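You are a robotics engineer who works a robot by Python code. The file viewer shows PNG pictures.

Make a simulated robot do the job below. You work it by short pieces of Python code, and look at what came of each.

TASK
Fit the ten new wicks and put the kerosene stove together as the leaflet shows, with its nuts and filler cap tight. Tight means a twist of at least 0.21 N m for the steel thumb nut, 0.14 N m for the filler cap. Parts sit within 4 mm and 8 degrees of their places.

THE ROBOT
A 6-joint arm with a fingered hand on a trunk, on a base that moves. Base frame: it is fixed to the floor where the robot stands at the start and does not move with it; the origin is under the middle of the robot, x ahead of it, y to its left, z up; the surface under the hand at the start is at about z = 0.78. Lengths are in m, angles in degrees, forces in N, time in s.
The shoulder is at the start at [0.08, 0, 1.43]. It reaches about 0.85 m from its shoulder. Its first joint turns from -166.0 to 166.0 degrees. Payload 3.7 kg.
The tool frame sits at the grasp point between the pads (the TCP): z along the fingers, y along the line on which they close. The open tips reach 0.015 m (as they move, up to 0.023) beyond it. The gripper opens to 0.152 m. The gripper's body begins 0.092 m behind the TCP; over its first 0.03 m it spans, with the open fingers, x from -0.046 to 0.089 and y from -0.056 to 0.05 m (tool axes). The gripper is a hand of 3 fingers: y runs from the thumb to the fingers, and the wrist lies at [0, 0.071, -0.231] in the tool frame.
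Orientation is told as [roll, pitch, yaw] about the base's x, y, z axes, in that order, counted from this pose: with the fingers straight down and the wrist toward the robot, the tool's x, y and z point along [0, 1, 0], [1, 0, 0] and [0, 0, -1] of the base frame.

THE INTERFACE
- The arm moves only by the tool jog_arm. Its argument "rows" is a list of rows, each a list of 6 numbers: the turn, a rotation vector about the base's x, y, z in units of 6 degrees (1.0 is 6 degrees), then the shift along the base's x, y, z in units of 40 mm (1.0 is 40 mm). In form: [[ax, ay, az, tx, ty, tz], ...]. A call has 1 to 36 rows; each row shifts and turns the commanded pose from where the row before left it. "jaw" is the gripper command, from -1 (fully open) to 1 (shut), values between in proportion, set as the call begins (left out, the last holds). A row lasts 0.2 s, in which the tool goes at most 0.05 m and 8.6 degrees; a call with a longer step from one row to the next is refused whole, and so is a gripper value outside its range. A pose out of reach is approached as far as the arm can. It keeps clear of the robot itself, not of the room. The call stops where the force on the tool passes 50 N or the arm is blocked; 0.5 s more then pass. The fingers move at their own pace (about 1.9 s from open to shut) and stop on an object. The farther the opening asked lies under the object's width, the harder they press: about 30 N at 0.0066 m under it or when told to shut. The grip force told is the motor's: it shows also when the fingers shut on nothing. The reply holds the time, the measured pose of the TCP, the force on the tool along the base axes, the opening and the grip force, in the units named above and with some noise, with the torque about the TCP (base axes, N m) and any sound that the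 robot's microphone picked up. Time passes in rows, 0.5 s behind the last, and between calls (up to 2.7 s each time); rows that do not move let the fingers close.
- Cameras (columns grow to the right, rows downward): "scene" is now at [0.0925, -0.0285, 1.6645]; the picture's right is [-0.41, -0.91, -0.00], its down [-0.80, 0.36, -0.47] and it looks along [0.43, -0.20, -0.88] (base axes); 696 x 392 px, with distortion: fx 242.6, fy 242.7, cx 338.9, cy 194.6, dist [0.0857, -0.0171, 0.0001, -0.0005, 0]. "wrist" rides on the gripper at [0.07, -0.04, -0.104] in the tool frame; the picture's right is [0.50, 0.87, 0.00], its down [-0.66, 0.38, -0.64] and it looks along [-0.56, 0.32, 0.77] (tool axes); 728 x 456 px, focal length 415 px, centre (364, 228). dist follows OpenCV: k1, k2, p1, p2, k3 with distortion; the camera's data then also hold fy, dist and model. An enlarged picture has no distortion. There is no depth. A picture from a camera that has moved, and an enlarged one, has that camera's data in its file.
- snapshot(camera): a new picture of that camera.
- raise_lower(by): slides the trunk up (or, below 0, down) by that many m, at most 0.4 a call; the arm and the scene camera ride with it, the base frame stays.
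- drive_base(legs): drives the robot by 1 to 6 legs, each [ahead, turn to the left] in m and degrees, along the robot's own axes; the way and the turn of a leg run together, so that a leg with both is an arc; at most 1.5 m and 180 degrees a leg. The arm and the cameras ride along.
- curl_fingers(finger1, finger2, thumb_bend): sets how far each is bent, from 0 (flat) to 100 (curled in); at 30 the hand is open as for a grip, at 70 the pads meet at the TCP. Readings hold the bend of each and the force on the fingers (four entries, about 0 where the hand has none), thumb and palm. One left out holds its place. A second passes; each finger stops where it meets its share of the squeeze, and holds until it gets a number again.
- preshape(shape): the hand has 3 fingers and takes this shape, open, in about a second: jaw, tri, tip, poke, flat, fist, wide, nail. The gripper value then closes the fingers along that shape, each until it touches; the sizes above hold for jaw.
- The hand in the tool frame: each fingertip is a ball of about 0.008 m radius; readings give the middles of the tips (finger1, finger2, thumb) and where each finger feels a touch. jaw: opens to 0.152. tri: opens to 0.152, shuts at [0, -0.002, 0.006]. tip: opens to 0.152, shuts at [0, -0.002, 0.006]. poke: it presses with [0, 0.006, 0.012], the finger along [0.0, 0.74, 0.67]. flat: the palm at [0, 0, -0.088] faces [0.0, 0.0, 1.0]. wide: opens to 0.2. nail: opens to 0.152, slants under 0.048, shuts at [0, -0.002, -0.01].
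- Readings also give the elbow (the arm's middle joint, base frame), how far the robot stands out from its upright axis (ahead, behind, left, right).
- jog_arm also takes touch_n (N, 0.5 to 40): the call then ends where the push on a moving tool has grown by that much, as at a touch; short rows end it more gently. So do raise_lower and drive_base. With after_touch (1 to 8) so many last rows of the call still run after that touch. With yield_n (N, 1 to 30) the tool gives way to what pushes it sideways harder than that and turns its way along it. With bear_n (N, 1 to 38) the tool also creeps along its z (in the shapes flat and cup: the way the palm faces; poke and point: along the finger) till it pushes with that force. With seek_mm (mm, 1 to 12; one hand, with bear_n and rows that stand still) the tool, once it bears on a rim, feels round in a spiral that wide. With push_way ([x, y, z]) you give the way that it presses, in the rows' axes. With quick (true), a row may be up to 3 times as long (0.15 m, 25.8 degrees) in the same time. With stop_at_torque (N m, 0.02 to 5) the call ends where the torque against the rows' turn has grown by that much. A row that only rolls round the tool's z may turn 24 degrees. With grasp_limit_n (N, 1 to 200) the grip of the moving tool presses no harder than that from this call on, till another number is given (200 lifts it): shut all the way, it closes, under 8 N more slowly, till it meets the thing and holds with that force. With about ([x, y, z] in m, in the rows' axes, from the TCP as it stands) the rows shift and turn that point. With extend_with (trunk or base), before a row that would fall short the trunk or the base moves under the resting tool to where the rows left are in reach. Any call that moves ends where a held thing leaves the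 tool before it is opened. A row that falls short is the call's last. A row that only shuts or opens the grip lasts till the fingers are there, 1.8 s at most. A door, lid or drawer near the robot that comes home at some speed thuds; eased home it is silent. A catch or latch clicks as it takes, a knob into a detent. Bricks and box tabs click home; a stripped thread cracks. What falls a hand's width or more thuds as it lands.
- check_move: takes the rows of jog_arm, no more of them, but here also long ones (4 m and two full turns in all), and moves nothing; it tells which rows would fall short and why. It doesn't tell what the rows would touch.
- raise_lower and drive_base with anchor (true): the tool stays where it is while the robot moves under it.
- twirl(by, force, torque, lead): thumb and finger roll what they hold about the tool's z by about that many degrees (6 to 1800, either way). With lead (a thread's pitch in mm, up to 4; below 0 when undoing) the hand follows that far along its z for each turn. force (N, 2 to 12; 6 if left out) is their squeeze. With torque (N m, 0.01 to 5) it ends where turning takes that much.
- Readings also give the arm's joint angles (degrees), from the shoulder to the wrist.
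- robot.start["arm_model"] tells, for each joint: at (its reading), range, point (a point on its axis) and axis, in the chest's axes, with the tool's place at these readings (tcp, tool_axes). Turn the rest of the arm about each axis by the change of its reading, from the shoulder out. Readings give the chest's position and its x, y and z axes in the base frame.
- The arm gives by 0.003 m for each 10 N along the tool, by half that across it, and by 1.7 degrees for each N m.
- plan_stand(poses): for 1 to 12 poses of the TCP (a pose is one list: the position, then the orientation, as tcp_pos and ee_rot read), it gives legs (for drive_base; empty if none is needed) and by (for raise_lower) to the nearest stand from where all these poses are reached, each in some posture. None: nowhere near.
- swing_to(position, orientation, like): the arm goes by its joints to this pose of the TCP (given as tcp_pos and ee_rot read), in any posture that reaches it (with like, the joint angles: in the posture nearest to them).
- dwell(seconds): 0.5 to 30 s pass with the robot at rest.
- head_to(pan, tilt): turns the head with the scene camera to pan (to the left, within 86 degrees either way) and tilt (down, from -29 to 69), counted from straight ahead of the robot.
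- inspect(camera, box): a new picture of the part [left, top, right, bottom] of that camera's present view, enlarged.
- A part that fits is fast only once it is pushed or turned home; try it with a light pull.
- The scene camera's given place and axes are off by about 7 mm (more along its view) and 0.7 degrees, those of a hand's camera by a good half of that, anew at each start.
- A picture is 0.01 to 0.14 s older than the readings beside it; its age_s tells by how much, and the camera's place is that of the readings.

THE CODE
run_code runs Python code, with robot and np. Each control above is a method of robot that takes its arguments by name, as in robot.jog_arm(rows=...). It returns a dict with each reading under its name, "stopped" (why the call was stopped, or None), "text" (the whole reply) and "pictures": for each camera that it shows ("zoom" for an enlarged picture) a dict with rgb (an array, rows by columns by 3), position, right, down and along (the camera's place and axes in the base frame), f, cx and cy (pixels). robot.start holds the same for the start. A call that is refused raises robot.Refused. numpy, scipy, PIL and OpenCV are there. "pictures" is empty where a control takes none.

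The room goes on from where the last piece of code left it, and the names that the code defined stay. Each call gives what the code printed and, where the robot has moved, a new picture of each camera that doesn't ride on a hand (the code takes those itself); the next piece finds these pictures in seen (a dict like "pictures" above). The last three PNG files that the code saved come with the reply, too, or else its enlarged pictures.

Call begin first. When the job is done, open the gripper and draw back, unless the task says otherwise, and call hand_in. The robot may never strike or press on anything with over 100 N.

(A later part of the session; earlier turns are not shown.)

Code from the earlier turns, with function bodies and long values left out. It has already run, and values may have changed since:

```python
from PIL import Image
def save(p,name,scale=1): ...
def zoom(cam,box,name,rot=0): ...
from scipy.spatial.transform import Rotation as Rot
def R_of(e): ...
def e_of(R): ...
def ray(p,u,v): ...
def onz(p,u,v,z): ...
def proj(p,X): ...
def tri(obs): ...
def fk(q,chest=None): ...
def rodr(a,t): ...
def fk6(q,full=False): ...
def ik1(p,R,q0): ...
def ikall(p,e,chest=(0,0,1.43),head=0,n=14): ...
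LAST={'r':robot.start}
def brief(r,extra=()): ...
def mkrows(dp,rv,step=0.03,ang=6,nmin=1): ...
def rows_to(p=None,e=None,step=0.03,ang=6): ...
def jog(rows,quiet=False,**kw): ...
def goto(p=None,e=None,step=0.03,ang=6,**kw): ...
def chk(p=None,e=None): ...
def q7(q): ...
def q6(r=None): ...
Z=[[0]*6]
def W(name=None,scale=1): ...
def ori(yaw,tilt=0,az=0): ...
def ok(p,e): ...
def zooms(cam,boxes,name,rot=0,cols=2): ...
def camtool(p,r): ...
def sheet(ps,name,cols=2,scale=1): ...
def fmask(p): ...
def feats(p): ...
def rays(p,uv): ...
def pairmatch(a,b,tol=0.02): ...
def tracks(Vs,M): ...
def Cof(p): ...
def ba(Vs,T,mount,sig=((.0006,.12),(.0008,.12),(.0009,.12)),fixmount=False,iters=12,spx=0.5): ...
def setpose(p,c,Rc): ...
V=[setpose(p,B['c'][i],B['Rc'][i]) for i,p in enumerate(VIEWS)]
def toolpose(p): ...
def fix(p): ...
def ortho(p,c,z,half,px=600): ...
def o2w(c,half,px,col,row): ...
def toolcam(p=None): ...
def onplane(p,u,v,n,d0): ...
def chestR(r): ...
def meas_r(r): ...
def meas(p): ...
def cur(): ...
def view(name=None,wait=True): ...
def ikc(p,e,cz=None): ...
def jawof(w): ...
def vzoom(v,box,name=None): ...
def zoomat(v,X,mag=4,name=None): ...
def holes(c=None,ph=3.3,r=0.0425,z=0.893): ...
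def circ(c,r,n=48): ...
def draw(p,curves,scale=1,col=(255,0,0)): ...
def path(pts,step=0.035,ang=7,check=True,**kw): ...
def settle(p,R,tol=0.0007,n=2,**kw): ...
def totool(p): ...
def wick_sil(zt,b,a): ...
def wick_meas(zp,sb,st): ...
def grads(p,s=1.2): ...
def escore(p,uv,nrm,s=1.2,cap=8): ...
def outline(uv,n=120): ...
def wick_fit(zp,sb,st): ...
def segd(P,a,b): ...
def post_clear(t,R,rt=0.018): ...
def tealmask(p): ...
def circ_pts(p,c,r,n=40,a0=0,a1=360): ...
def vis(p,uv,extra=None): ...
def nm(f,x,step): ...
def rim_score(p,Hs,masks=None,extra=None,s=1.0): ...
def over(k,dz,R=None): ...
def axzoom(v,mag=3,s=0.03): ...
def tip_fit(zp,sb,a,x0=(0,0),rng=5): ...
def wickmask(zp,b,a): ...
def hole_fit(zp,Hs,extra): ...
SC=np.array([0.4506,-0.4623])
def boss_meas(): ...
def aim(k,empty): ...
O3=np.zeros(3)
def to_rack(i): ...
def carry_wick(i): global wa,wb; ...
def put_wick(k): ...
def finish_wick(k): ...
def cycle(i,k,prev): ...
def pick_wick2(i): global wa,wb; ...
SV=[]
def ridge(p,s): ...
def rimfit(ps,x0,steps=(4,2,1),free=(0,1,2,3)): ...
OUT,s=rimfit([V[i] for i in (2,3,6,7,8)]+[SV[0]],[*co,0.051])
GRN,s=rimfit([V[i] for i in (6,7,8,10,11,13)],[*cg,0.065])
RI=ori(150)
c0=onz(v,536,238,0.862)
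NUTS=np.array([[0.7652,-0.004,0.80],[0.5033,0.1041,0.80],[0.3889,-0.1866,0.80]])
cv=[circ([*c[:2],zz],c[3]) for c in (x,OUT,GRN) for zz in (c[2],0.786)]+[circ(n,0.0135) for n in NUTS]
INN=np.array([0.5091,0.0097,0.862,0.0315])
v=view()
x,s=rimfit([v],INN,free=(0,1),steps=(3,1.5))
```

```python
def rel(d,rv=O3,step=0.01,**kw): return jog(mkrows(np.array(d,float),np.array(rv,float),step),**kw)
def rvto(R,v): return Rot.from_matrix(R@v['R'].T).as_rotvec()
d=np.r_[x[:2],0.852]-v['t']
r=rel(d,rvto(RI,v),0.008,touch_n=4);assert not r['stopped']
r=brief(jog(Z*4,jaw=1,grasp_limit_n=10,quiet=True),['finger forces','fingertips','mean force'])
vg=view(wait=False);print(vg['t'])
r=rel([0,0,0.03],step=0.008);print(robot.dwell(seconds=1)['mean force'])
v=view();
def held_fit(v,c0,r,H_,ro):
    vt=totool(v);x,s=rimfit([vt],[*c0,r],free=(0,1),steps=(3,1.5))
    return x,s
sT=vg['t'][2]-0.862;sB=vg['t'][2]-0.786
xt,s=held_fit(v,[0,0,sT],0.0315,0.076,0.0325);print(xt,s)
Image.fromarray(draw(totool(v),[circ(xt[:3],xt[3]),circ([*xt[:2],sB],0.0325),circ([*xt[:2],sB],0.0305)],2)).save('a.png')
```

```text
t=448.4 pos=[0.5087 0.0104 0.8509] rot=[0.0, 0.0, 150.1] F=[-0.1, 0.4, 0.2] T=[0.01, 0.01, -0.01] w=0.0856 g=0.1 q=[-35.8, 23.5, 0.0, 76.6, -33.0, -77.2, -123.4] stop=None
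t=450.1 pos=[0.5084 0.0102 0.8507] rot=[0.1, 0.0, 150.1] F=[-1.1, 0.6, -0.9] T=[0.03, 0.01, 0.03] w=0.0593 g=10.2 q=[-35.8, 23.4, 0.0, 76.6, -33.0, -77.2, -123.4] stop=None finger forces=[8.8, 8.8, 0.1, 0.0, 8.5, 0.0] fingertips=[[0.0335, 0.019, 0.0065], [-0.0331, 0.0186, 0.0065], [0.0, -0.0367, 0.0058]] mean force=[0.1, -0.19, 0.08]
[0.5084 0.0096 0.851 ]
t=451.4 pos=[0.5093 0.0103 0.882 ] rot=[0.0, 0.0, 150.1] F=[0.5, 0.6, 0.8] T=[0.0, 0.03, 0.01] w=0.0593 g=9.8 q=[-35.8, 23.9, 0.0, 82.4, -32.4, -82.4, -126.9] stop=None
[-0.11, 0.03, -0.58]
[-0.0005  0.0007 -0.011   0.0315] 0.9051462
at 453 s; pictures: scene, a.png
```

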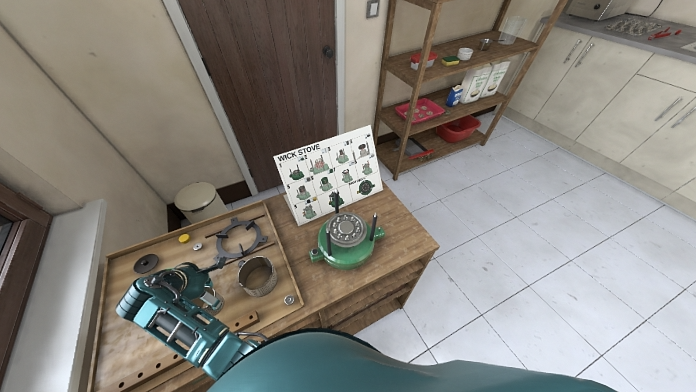

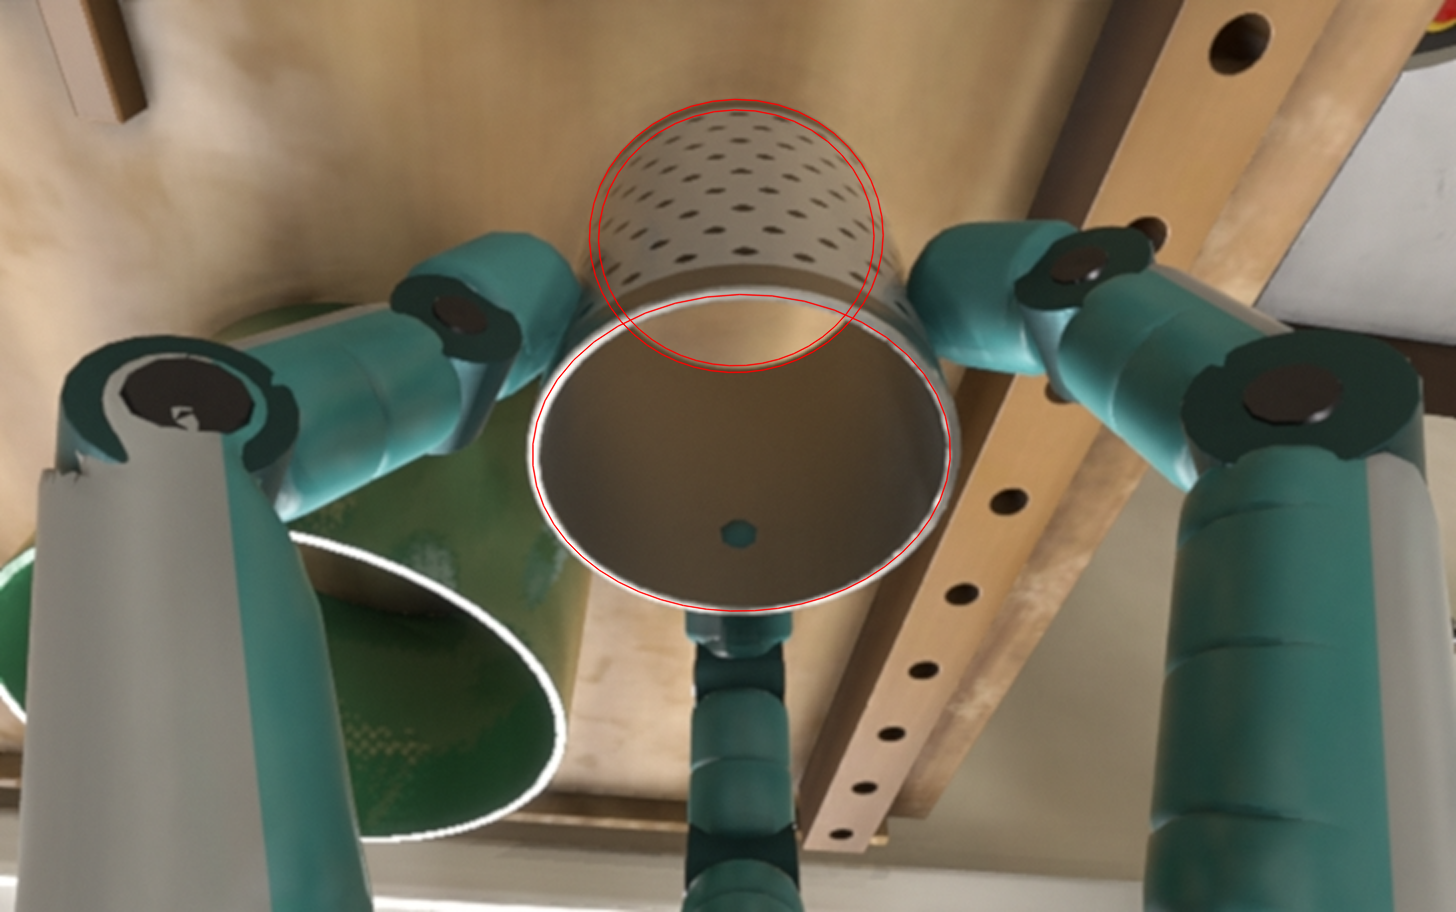

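```python
RW=ori(104)
brief(robot.raise_lower(by=0.10),['chest position'])
path([([0.53,-0.12,1.06],ori(135)),([0.51,-0.28,1.095],ori(118)),([*SC,1.095],RW)],quiet=True)
path([([*SC,1.02],RW)],step=0.015,touch_n=4)
v=view()
def stove_lines(c=None):
    c=SC if c is None else c;Hh=holes(c,3.3,0.0427)
    return [circ([*h[:2],0.909],0.003) for h in Hh]+[circ([*c,0.892],0.0735)]
xt,s=held_fit(v,xt[:3],0.0315,0.076,0.0325);print(xt,s)
im=draw(v,stove_lines(),2);im=draw(dict(totool(v),rgb=im,f=v['f']*2,cx=728,cy=456),[circ(xt[:3],xt[3]),circ([*xt[:2],sB],0.0325)],1,(0,0,255))
Image.fromarray(im).save('a.png')
```

```text
t=454.7 pos=[0.5079 0.0102 0.9809] rot=[0.1, 0.0, 150.1] F=[0.5, -0.3, 0.0] T=[0.02, -0.01, 0.0] w=0.0596 g=10.3 q=[-35.9, 23.9, 0.0, 82.4, -32.5, -82.5, -126.8] stop=None chest position=[-0.0213, -0.1277, 1.4701]
t=462.0 pos=[ 0.4515 -0.4613  1.019 ] rot=[0.0, -0.2, 103.7] F=[0.5, -0.6, -0.8] T=[0.0, 0.06, 0.01] w=0.0595 g=10.1 q=[23.7, 29.0, 0.0, 82.3, -26.1, -80.7, -140.4] stop=None
[-0.0006  0.001  -0.011   0.0315] 0.80444324
at 463 s; pictures: scene, a.png
```

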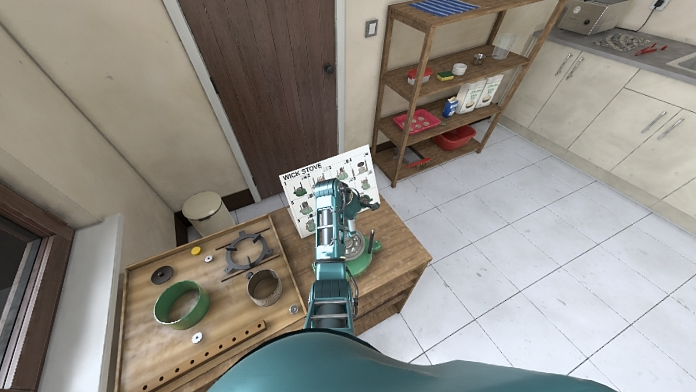

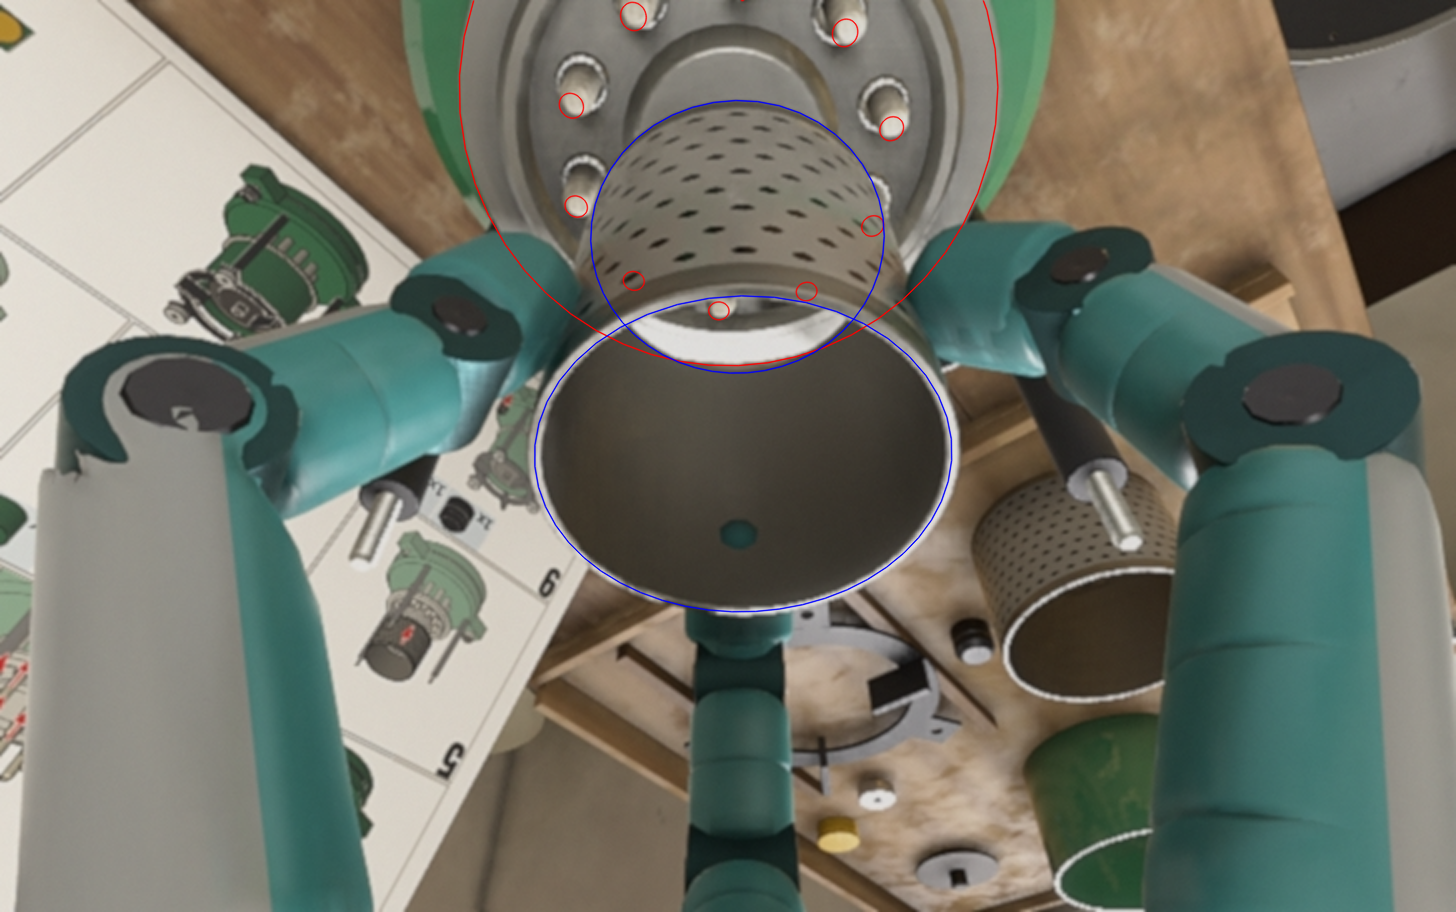

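```python
SC=np.array([0.4503,-0.4625]);H=holes(SC,3.3,0.0427)
ob=np.array([xt[0],xt[1],sB])
def place_to(ob,P,R,step=0.008,**kw):
    v=view();d=np.array(P)-R@ob-v['t'];return rel(d,rvto(R,v),step,**kw)
place_to(ob,[*SC,0.915],RW,touch_n=3)
place_to(ob,[*SC,0.906],RW,step=0.003,touch_n=3)
v=view();print(v['t']+v['R']@ob);za=v
r=rel([0,0,-0.020],step=0.0015,touch_n=4);print(robot.dwell(seconds=.6)['mean force'])
v=view();print(v['t']+v['R']@ob)
sheet([zoomat(v,[SC[0]-.02,SC[1]-.02,0.90],2),za],'a.png')
```

```text
t=465.1 pos=[ 0.4508 -0.4652  0.9811] rot=[-0.2, 0.1, 103.7] F=[0.2, -0.2, -0.4] T=[0.01, 0.0, -0.01] w=0.0596 g=10.3 q=[23.9, 27.7, 0.0, 75.9, -26.8, -73.4, -136.9] stop=None
t=466.9 pos=[ 0.4513 -0.4627  0.9722] rot=[-0.2, 0.1, 104.2] F=[-0.9, 0.5, -1.2] T=[-0.02, -0.01, 0.01] w=0.0597 g=10.1 q=[24.0, 27.2, 0.0, 74.6, -26.7, -71.6, -136.6] stop=None
[ 0.4508 -0.462   0.9066]
t=471.0 pos=[ 0.4506 -0.4644  0.9542] rot=[-0.1, 0.1, 104.2] F=[0.4, -0.7, 1.6] T=[0.0, 0.03, 0.01] w=0.0599 g=9.9 q=[23.9, 27.2, 0.0, 71.1, -27.3, -68.6, -134.9] stop=stopped in row 14: the force on the tool changed by as much as was asked; the commanded pose now lies on the row's line, as far along as the tool got
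[-0.44, 0.16, 1.05]
[ 0.4508 -0.4626  0.8894]
at 472 s; pictures: scene, a.png
```

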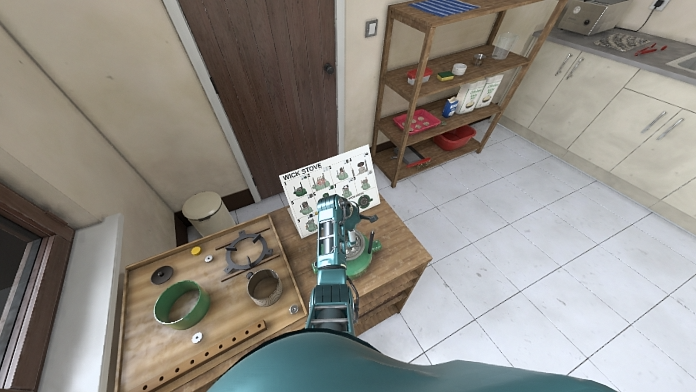

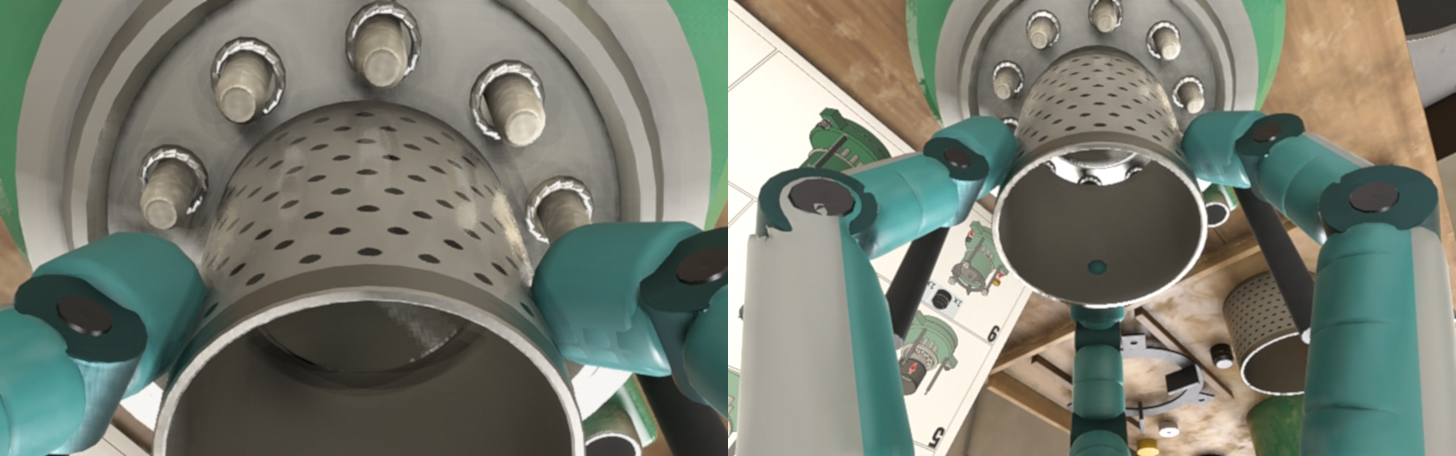

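```python
jog(Z*3,jaw=jawof(0.08),quiet=True)
rel([0,0,0.045],step=0.012,quiet=True)
v1=view()
path([([*SC,1.05],RW),([0.40,-0.44,1.06],ori(80))],quiet=True)
v2=view()
x,s=rimfit([v1,v2],[*SC,0.966,0.0315],steps=(3,1.5));print(x,s);INN2=x
sheet([draw(v,[circ(x[:3],x[3])]) for v in (v1,v2)],'a.png')
```

```text
[ 0.4509 -0.4614  0.966   0.0316] 0.78082967
at 478 s; pictures: scene, a.png
```

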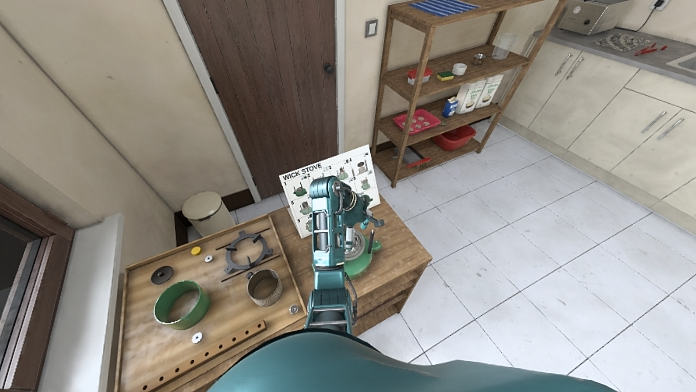

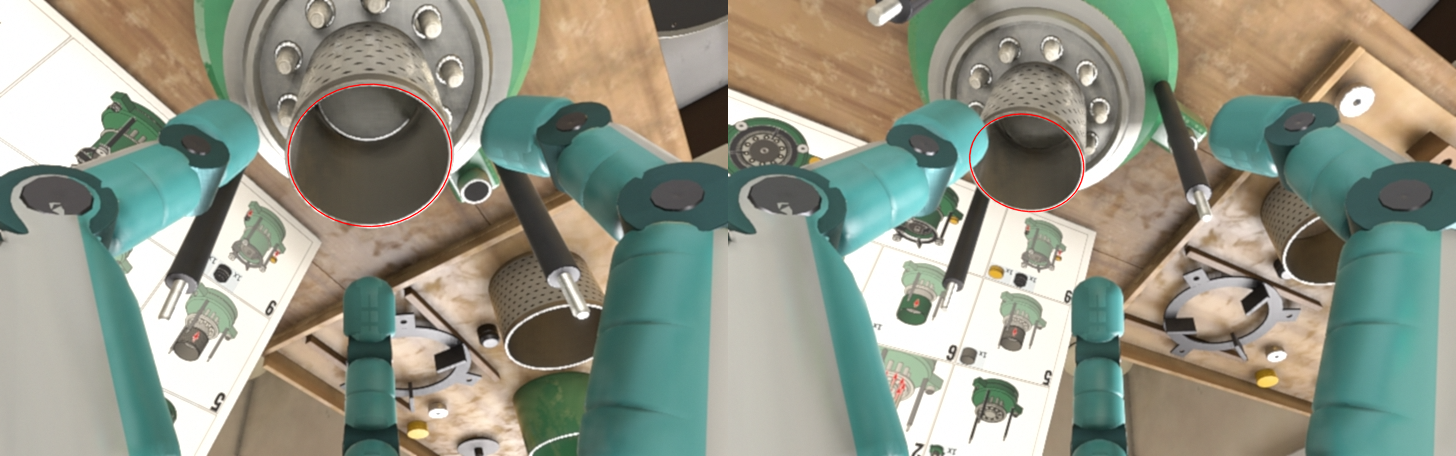

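```python
NT=np.array([[0.988,-0.1547],[0.1547,0.988]])
def nt(p): return np.r_[NT@np.array(p)[:2],np.array(p)[2:]]
print('edge',[nt(onz(SV[1],u,w,0.78)) for u,w in [(532,2),(556,200),(574,440)]],[nt(onz(V[8],405,0,.78)),nt(onz(V[8],495,328,.78))])
print('far rim corner',nt(tri([(V[6],543,412),(V[11],374,372),(V[12],426,363),(V[13],314,282),(V[10],193,317)])[0]))
print('far rim',[nt(onz(V[13],u,w,0.786)) for u,w in [(165,0),(322,265)]])
brief(robot.head_to(pan=60,tilt=35));S2=robot.snapshot(camera='scene')['pictures']['scene'];save(S2,'a.png',2)
print('yellow',nt([0.8311,0.0252]),'disc',nt([0.8046,0.1552]))
```

```text
edge [array([ 0.3475, -0.4098,  0.78  ]), array([ 0.3476, -0.1982,  0.78  ]), array([0.3691, 0.4506, 0.78  ])] [array([0.3467, 0.0271, 0.78  ]), array([0.3529, 0.4035, 0.78  ])]
far rim corner [0.8537 0.39   0.8123]
far rim [array([0.8632, 0.0781, 0.786 ]), array([0.8539, 0.3915, 0.786 ])]
t=479.7 pos=[ 0.4008 -0.4395  1.0605] rot=[-0.2, -0.2, 79.8] F=[0.3, -0.4, 0.1] T=[-0.01, -0.02, -0.01] w=0.0794 g=0.1 q=[22.9, 26.2, 0.0, 96.4, -37.0, -101.7, -127.5] stop=None
yellow [0.8172 0.1535] disc [0.7709 0.2778]
at 480 s; pictures: scene, a.png
```

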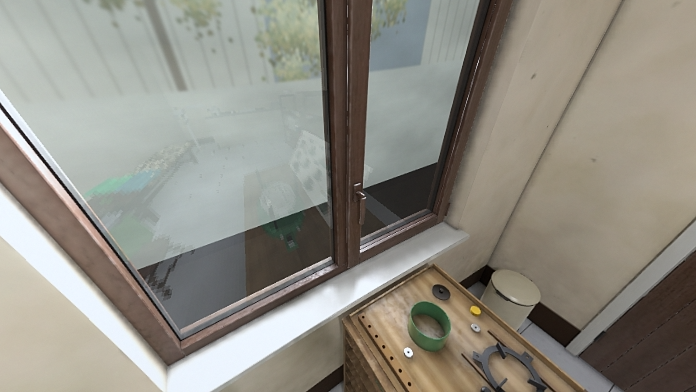

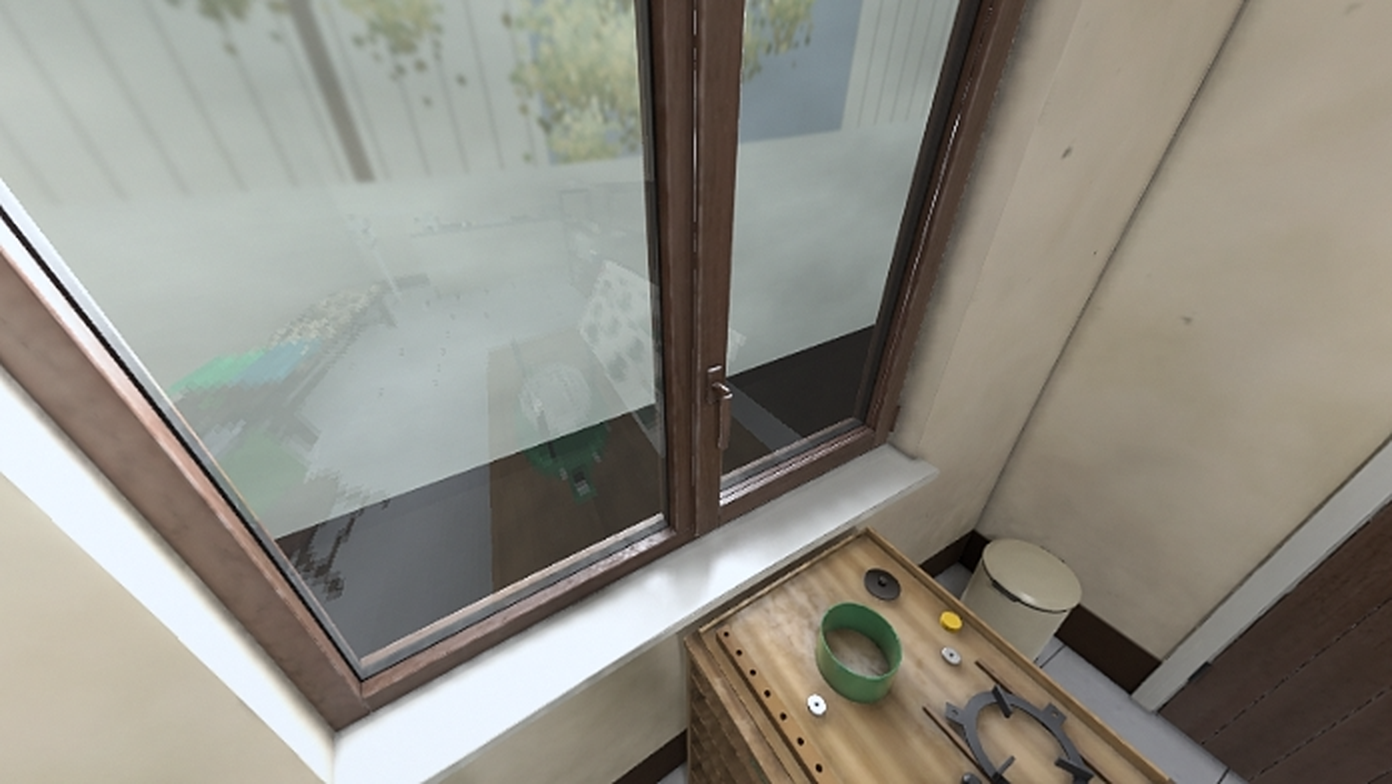

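```python
path([([0.44,-0.42,1.11],ori(110))],quiet=True)
def xy_of(n,t): return NT.T@np.array([n,t])
def base():
    r=LAST['r'];Rh=chestR(r);return np.array(r['robot x, y, heading'][:2]),np.degrees(np.arctan2(Rh[1,0],Rh[0,0]))
def wrap(a): return (a+180)%360-180
def legs_to(xy,hd,back=False):
    b,h=base();d=np.array(xy)-b;a=np.degrees(np.arctan2(d[1],d[0]));L=np.linalg.norm(d)
    if back: a+=180;L=-L
    return [[0.,float(wrap(a-h))],[float(L),0.],[0.,float(wrap(hd-a))]]
A=xy_of(0.045,0.07);lg=legs_to(A,5,back=True);print(A,lg)
brief(robot.head_to(pan=0,tilt=55))
r=brief(robot.drive_base(legs=lg),['robot x, y, heading','stands out']);print(nt(base()[0]),base()[1])
```

```text
[0.0553 0.0622] [[0.0, -101.44112179585807], [-0.20507913917132087, 0.0], [0.0, 116.50818097426185]]
t=482.9 pos=[ 0.4386 -0.4212  1.1086] rot=[0.4, 0.0, 109.8] F=[0.1, -0.1, 0.2] T=[-0.01, -0.03, 0.01] w=0.0794 g=0.0 q=[20.4, 29.5, 0.0, 102.6, -24.7, -98.5, -151.6] stop=None
t=493.5 pos=[ 0.5738 -0.1094  1.1089] rot=[0.3, -0.1, 124.3] F=[-0.1, 0.8, 0.3] T=[-0.03, 0.0, 0.01] w=0.0794 g=0.1 q=[20.4, 29.6, 0.0, 102.6, -24.4, -98.4, -152.0] stop=None robot x, y, heading=[0.053, 0.0604, 4.1] stands out=[0.556, 0.268, 0.304, 0.304]
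[0.043  0.0679] 3.979481861136045
at 493 s; pictures: scene
```

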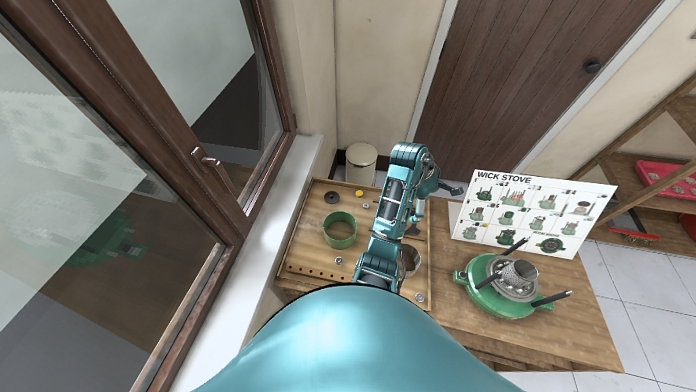

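```python
def armpts(q,cz=None):
    r=LAST['r'];c=np.array(r['chest position']);
    if cz: c[2]=cz
    _,_,ax,pts=fk6(q,True);Rh=chestR(r);return [Rh@pts[i]+c for i in (1,2,4)]
def ikinfo(p,R,cz):
    s=[q for q in ikc(p,R,cz) if abs(q[3])<100]
    return [(q,np.round(armpts(q,cz)[1],3).tolist()) for q in s]
for cz in (1.22,1.15,1.10):
    for tilt in (4,6,8):
        for y in (165,210):
            print(cz,tilt,y,'disc',ikinfo([0.8046,0.1552,0.806],ori(y,tilt,7),cz))
for cz in (1.22,1.15):
    for tilt in (12,16):print(cz,tilt,'yel',ikinfo([0.8311,0.0252,0.812],ori(150,tilt,-3),cz))
    for tilt in (0,):print(cz,tilt,'nutA',ikinfo([0.7652,-0.004,0.802],ori(150,tilt,-3),cz))
```

```text
1.22 4 165 disc []
1.22 4 210 disc []
1.22 6 165 disc []
1.22 6 210 disc []
1.22 8 165 disc []
1.22 8 210 disc []
1.15 4 165 disc [([-6, 70, 20, -21, -50, -147], [0.463, 0.124, 1.066])]
1.15 4 210 disc [([-1, 70, 20, 21, -51, 147], [0.467, 0.095, 1.066])]
1.15 6 165 disc [([-6, 64, 32, -20, -55, -149], [0.453, 0.122, 1.032])]
1.15 6 210 disc [([-1, 64, 32, 20, -55, 149], [0.456, 0.094, 1.032])]
1.15 8 165 disc [([-6, 61, 39, -20, -56, -149], [0.446, 0.121, 1.015])]
1.15 8 210 disc [([-1, 61, 39, 19, -56, 149], [0.45, 0.093, 1.015])]
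1.1 4 165 disc [([-6, 69, 33, -18, -62, -151], [0.461, 0.123, 1.011])]
1.1 4 210 disc [([-1, 69, 33, 18, -62, 152], [0.465, 0.095, 1.011])]
1.1 6 165 disc [([-6, 66, 40, -18, -64, -152], [0.456, 0.122, 0.993])]
1.1 6 210 disc [([-1, 66, 40, 18, -64, 152], [0.46, 0.094, 0.993])]
1.1 8 165 disc [([-6, 63, 46, -18, -64, -152], [0.45, 0.121, 0.976])]
1.1 8 210 disc [([-1, 63, 46, 18, -64, 153], [0.454, 0.094, 0.976])]
1.22 12 yel []
1.22 16 yel []
1.22 0 nutA [([7, 58, 32, -21, -55, -147], [0.443, 0.05, 1.069])]
1.15 12 yel [([4, 65, 30, -25, -49, -140], [0.459, 0.066, 1.038])]
1.15 16 yel [([4, 59, 42, -25, -51, -141], [0.446, 0.066, 1.004])]
1.15 0 nutA [([7, 58, 47, -18, -69, -153], [0.443, 0.05, 0.999])]
at 493 s; pictures: none, as the robot has not moved
```

```python
for cz in (1.10,1.06):
    for tilt in (0,2): print(cz,tilt,'disc',ikinfo([0.8046,0.1552,0.806],ori(168,tilt,7),cz))
    for tilt in (4,8): print(cz,tilt,'yel',ikinfo([0.8311,0.0252,0.802],ori(160,tilt,-3),cz),ikinfo([0.8311,0.0252,0.802],ori(125,tilt+6,-3),cz))
path([([0.68,-0.05,1.17],ori(145)),([0.75,0.02,1.25],ori(155,4,0))],quiet=True)
r=brief(robot.raise_lower(by=-0.33,touch_n=10),['chest position','elbow','stands out'])
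v=view('a.png',);FV=[v]
```

```text
1.1 0 disc []
1.1 2 disc [([-6, 73, 24, -16, -58, -154], [0.467, 0.124, 1.034])]
1.1 4 yel [] []
1.1 8 yel [([5, 71, 26, -15, -52, -156], [0.469, 0.06, 1.022])] [([2, 75, 16, -40, -59, -108], [0.474, 0.078, 1.046])]
1.06 0 disc []
1.06 2 disc [([-6, 75, 29, -15, -65, -156], [0.469, 0.125, 1.006])]
1.06 4 yel [] []
1.06 8 yel [([5, 72, 32, -14, -59, -158], [0.471, 0.06, 0.988])] [([2, 74, 27, -37, -67, -115], [0.473, 0.078, 1.0])]
t=516.5 pos=[0.7501 0.0186 0.9213] rot=[-1.9, 3.7, 154.8] F=[1.0, 0.4, 0.1] T=[0.01, 0.0, 0.0] w=0.0795 g=0.1 q=[5.8, 60.5, 0.0, 70.8, -14.6, -89.6, -161.5] stop=None chest position=[0.057, 0.0619, 1.137] elbow=[0.4527, 0.0577, 0.9982] stands out=[0.763, 0.268, 0.304, 0.304]
at 517 s; pictures: scene, a.png
```

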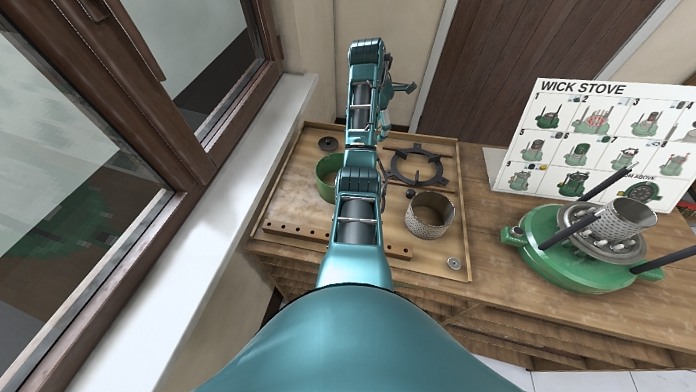

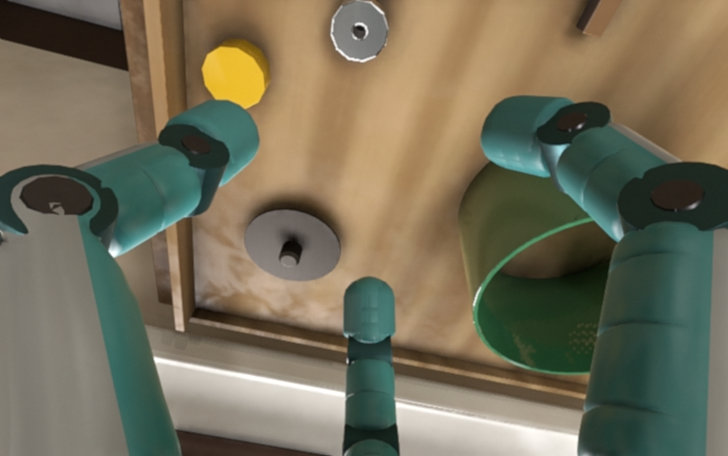

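```python
DISC=np.array([0.8046,0.1552,0.80]);YEL=np.array([0.8311,0.0252,0.80])
za=[zoomat(v,X,5) for X in (DISC,YEL,NUTS[0])]
path([([0.79,-0.06,0.87],ori(150,8,0))],quiet=True)
v=view();FV.append(v);zb=[zoomat(v,X,5) for X in (DISC,YEL,NUTS[0])]
sheet(za+zb,'a.png',cols=3,scale=0.7);save(v,'b.png')
```

```text
at 519 s; pictures: scene, a.png, b.png
```

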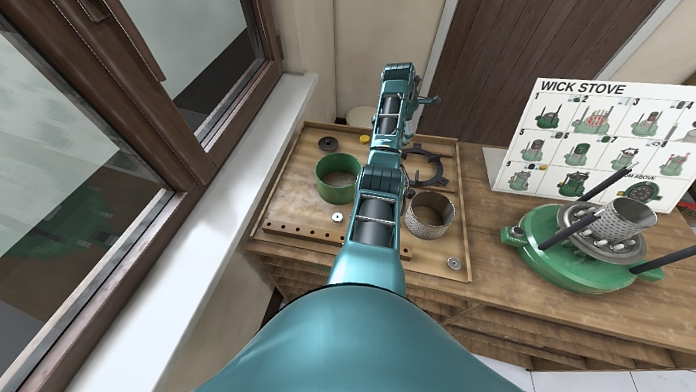

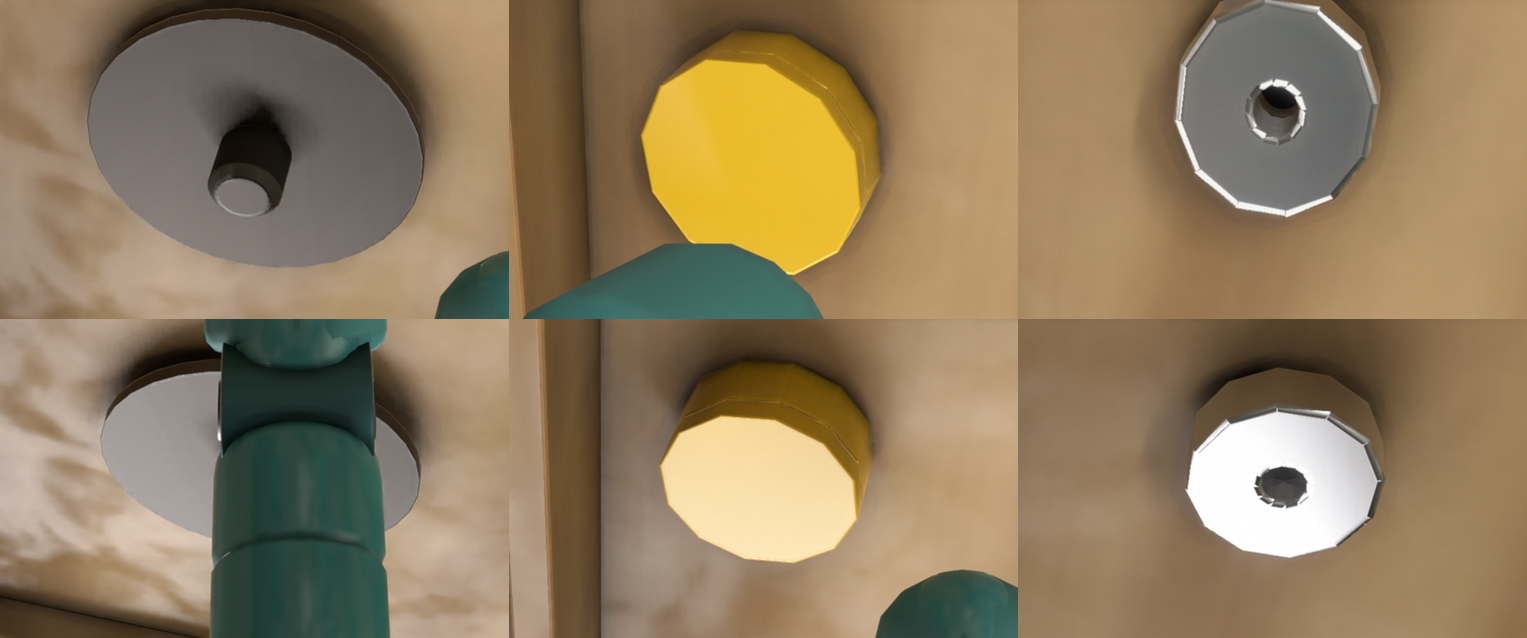

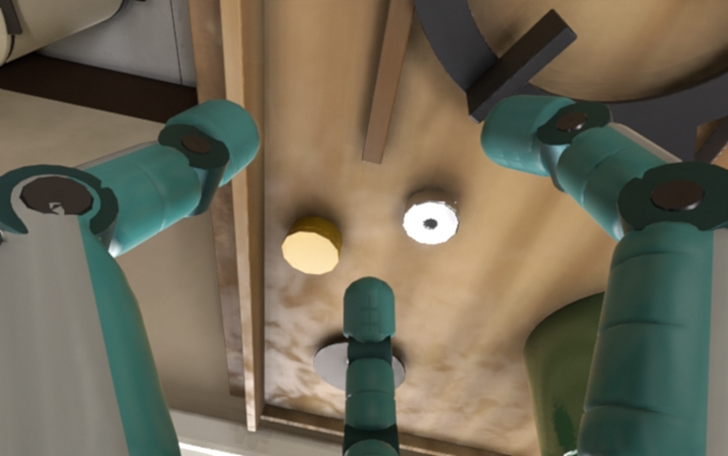

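```python
def poly_pts(p,c,r,ph,n=12,m=4):
    a=np.radians(ph+360/n*np.arange(n+1));Vx=np.array(c)+r*np.c_[np.cos(a),np.sin(a),0*a];uv=proj(p,Vx)
    d=np.diff(uv,axis=0);t=(np.arange(m)+.5)/m
    P=(uv[:-1,None]+d[:,None]*t[None,:,None]).reshape(-1,2);d=d/np.linalg.norm(d,axis=1,keepdims=True)
    return P,np.repeat(np.c_[d[:,1],-d[:,0]],m,0)
def poly(c,r,ph,n=12):
    a=np.radians(ph+360/n*np.arange(n+1));return np.array(c)+r*np.c_[np.cos(a),np.sin(a),0*a]
def edgefit(ps,x0,n=0,free=(0,1,2,3),steps=(4,2,1.2),cap=10,ph=None,grid=0):
    x=np.r_[np.array(x0[:4],float)*1000,0 if ph is None else ph];free=list(free)+([4] if n else [])
    def g(xx,s):
        t=0
        for p in ps:
            U,N=poly_pts(p,xx[:3]/1000,xx[3]/1000,xx[4],n) if n else circ_pts(p,xx[:3]/1000,xx[3]/1000,60)
            k=vis(p,U)
            if k.sum()>3: t+=escore(p,U[k],N[k],s,cap)*(0.5+0.5*k.mean())
        return -t/len(ps)
    def f(y,s):
        xx=x.copy();xx[free]=y;return g(xx,s)
    if grid:
        gg=np.arange(-grid,grid+.01,.75);c=min((g(x+[i,j,0,0,0],steps[0]),i,j) for i in gg for j in gg);x[:2]+=c[1:]
    for s in steps:
        if n and ph is None: x[4]=min((g(np.r_[x[:4],a],s),a) for a in np.arange(0,360/n,3))[1]
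        x[free]=nm(lambda y:f(y,s),x[free],[s*0.25 if k<4 else 3 for k in free])
    return np.r_[x[:4]/1000,x[4]],-f(x[free],steps[-1])
k=1/0.7
cy,e=tri([(za[1],243*k,166*k),(zb[1],251*k,170*k)]);print(cy,e)
cn,e=tri([(za[2],258*k,110*k),(zb[2],265*k,165*k)]);print(cn,e)
Y,s=edgefit([za[1],zb[1]],[*cy,0.0155],12);print('cap',Y,s)
NA,s=edgefit([za[2],zb[2]],[*cn,0.0145],12);print('nut',NA,s)
kn,e=tri([(za[0],241*k,197*k),(V[13],346,209),(V[12],447,308)]);print('knob top',kn,e)
for zz in (0.792,0.794,0.796): print(edgefit([za[0]],[0.8046,0.1552,zz,0.033],free=(0,1,3),grid=3))
D,s=edgefit([za[0],zb[0]],[0.8046,0.1552,0.794,0.033],grid=3);print(D,s)
sheet([draw(za[0],[circ(D[:3],D[3]),circ([*D[:2],D[2]],0.007),circ([*D[:2],0.81],0.005)]),draw(zb[0],[circ(D[:3],D[3])])]+[draw(z,[poly(Y[:3],Y[3],Y[4]),poly([*Y[:2],0.786],Y[3],Y[4])]) for z in (za[1],zb[1])]+[draw(z,[poly(NA[:3],NA[3],NA[4]),poly([*NA[:2],0.79],NA[3],NA[4])]) for z in (za[2],zb[2])],'a.png',cols=2,scale=0.8)
```

```text
[0.8316 0.0253 0.8026] [array([ 4.6, -0.4]), array([-4.1,  0.8])]
[ 0.7642 -0.0049  0.8022] [array([ 3.3, -0.6]), array([-3.2,  0.5])]
cap [ 0.8322  0.0267  0.8018  0.0175 16.4241] 0.7627007155488077
nut [ 0.7641 -0.004   0.802   0.0144 10.1072] 0.8659719003676176
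knob top [0.8056 0.1558 0.8084] [array([  1.9, -13. ]), array([0.9, 0.8]), array([-0.4,  1.2])]
(array([0.8062, 0.1608, 0.792 , 0.0376, 0.    ]), np.float64(0.8419444768099301))
(array([0.8057, 0.1588, 0.794 , 0.0373, 0.    ]), np.float64(0.8419726558807185))
(array([0.8052, 0.1569, 0.796 , 0.0369, 0.    ]), np.float64(0.8419754193243149))
[0.8045 0.1562 0.7966 0.0368 0.    ] 0.6000397407531572
at 519 s; pictures: a.png
```

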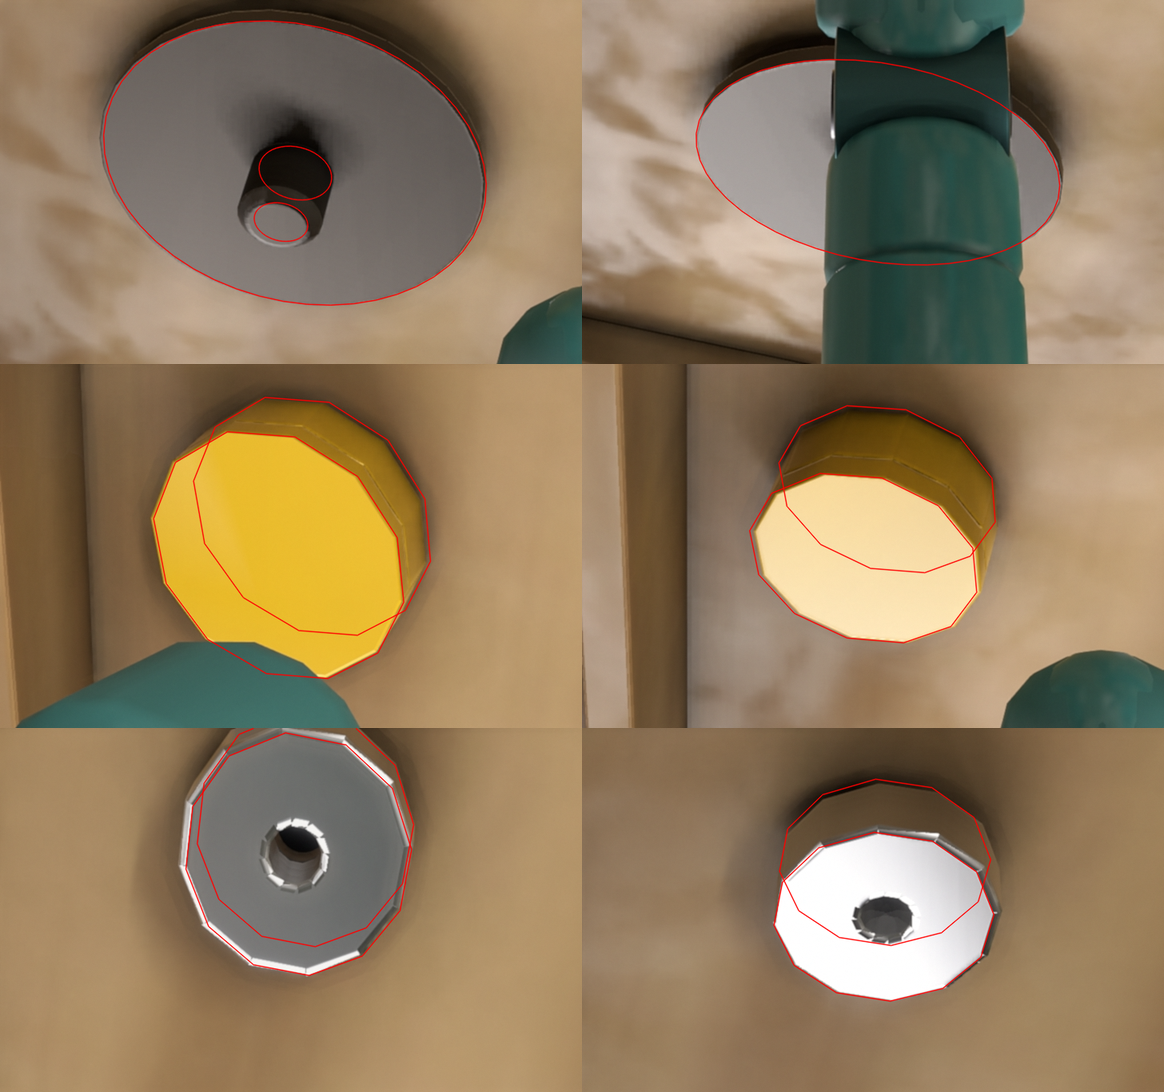

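```python
RN=ori(145)
path([([*NA[:2],0.835],RN)],jaw=jawof(0.044),quiet=True,step=0.02)
def locate(v,X,n,mag=3.5,grid=3):
    z=zoomat(v,X[:3],mag);x,s=edgefit([z],X,n,free=(0,1),grid=grid,steps=(3,1.5))
    return x,s,draw(z,[poly(x[:3],x[3],x[4]) if n else circ(x[:3],x[3])])
v=view();x,s,im=locate(v,NA,12);print(x,s,v['t'])
assert s>0.6
r=rel(np.r_[x[:2],0.8035]-v['t'],rvto(RN,v),0.005,touch_n=4);assert not r['stopped']
r=brief(jog(Z*4,jaw=1,grasp_limit_n=8,quiet=True),['finger forces','fingertips','mean force'])
vg=view(wait=False);zg=axzoom(vg,2.5,0.0)
rel([0,0,0.03],step=0.008)
v=view();z=axzoom(v,2.5,0);print(LAST['r']['finger forces'],LAST['r']['mean force'])
sheet([im,zg,z],'a.png')
```

```text
[ 0.7642 -0.0042  0.802   0.0144 25.1605] 0.9161112630472449 [ 0.7644 -0.0037  0.8348]
t=522.1 pos=[ 0.764  -0.0054  0.8056] rot=[0.1, 0.0, 145.3] F=[-0.1, -0.4, 0.1] T=[0.01, 0.0, 0.0] w=0.0428 g=0.0 q=[7.0, 59.3, 0.0, 47.5, -20.9, -72.4, -148.1] stop=None
t=523.9 pos=[ 0.7641 -0.0054  0.8053] rot=[0.1, 0.0, 145.3] F=[0.0, 0.2, -0.4] T=[0.0, 0.05, 0.03] w=0.0253 g=8.0 q=[7.0, 59.2, 0.0, 47.5, -20.9, -72.4, -148.1] stop=None finger forces=[6.7, 7.6, 0.0, 0.0, 6.7, 0.0] fingertips=[[0.0186, 0.0109, 0.0056], [-0.0168, 0.0095, 0.0066], [0.0001, -0.0202, 0.0064]] mean force=[-0.14, -0.02, 0.16]
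t=525.1 pos=[ 0.7644 -0.0054  0.8349] rot=[0.1, 0.1, 145.3] F=[0.1, -0.2, -0.6] T=[0.02, 0.0, 0.02] w=0.0253 g=7.7 q=[7.0, 60.8, 0.0, 50.8, -20.4, -76.8, -149.8] stop=None
[6.7, 7.6, 0.1, 0.0, 6.7, 0.0] [0.14, -0.15, -0.61]
at 526 s; pictures: scene, a.png
```

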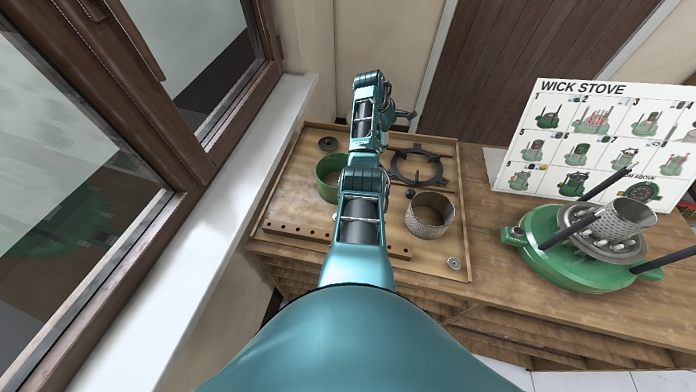

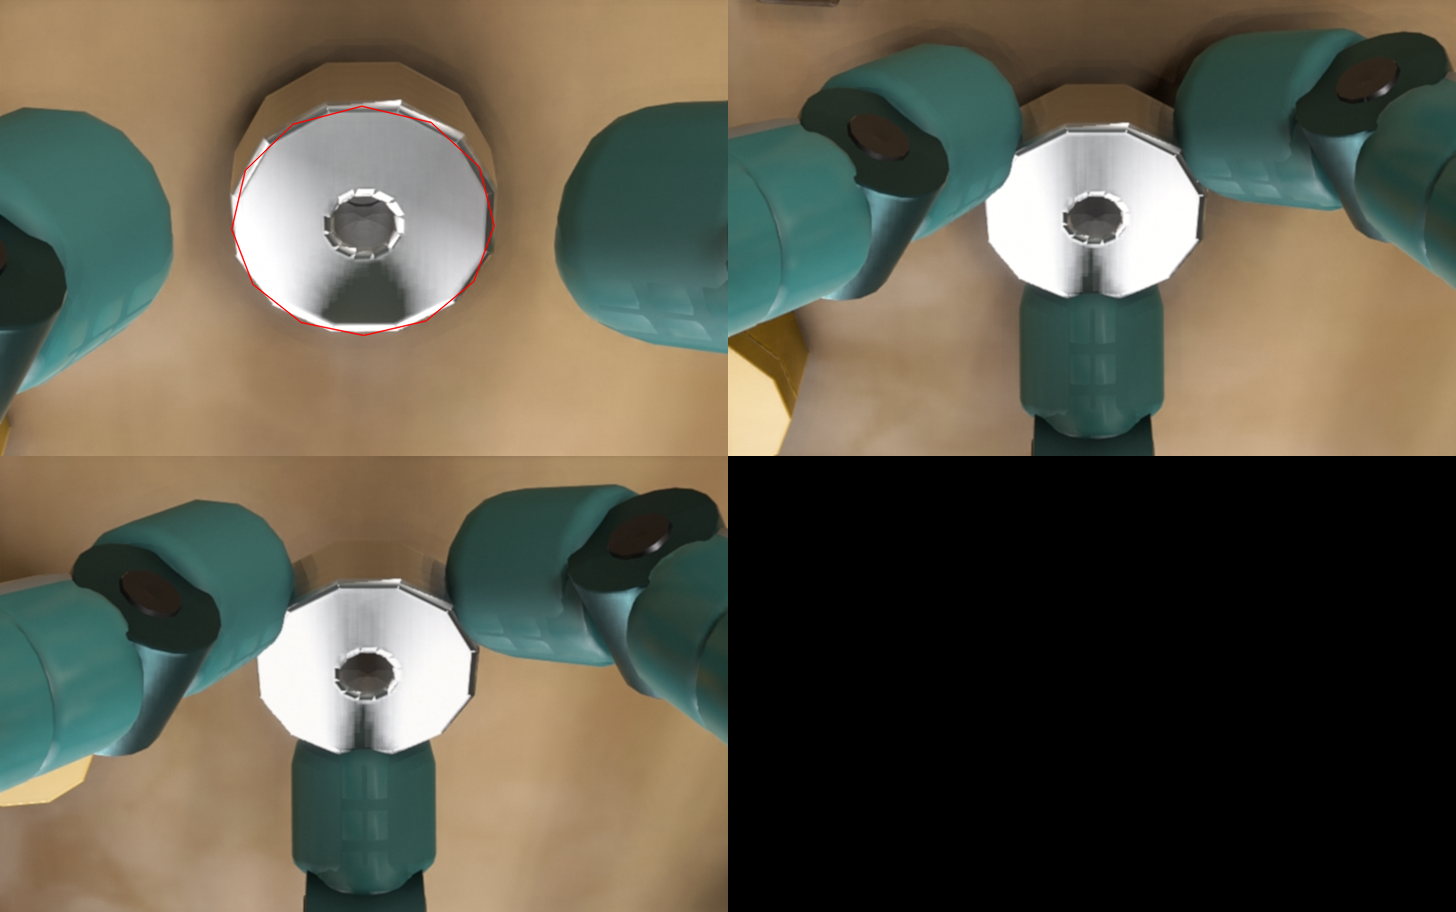

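```python
print(ikinfo([0.585,-0.03,0.805],RN,1.30),ikinfo([0.585,-0.03,0.93],RN,1.30))
brief(robot.raise_lower(by=0.16),['chest position'])
path([([0.70,-0.02,0.93],RN),([0.585,-0.03,0.90],RN)],quiet=True)
v=view('a.png')
path([([0.585,-0.03,0.815],RN)],step=0.015,touch_n=4,quiet=True)
r=rel([0,0,-0.016],step=0.0015,touch_n=2);print(cur()[0])
assert r['stopped']
jog(Z*3,jaw=jawof(0.044),quiet=True);rel([0,0,0.035],step=0.012,quiet=True)
v=view();NA,s,im=locate(v,[0.585,-0.03,0.802,0.0148],12);print(NA,s);sheet([im],'b.png')
```

```text
[([12, 17, 91, -18, -73, -154], [0.269, 0.049, 0.984])] [([12, 26, 107, -17, -96, -161], [0.316, 0.042, 1.009])]
t=528.1 pos=[ 0.7651 -0.0036  0.994 ] rot=[0.1, 0.0, 145.2] F=[0.7, 0.1, -1.6] T=[-0.04, -0.01, 0.0] w=0.0253 g=7.8 q=[6.9, 60.7, 0.0, 50.7, -20.5, -76.8, -149.8] stop=None chest position=[0.0562, 0.0633, 1.2972]
t=537.2 pos=[ 0.5868 -0.0304  0.8038] rot=[0.2, 0.2, 145.0] F=[-1.1, -0.3, 0.6] T=[-0.02, 0.0, -0.02] w=0.0246 g=7.9 q=[12.0, 17.7, 0.0, 91.0, -18.1, -72.6, -153.4] stop=stopped in row 11: the force on the tool changed by as much as was asked; the commanded pose now lies on the row's line, as far along as the tool got
[ 0.5863 -0.0307  0.8035]
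[ 0.587  -0.0304  0.802   0.0148 10.6158] 0.8999181223969783
at 540 s; pictures: scene, a.png, b.png
```

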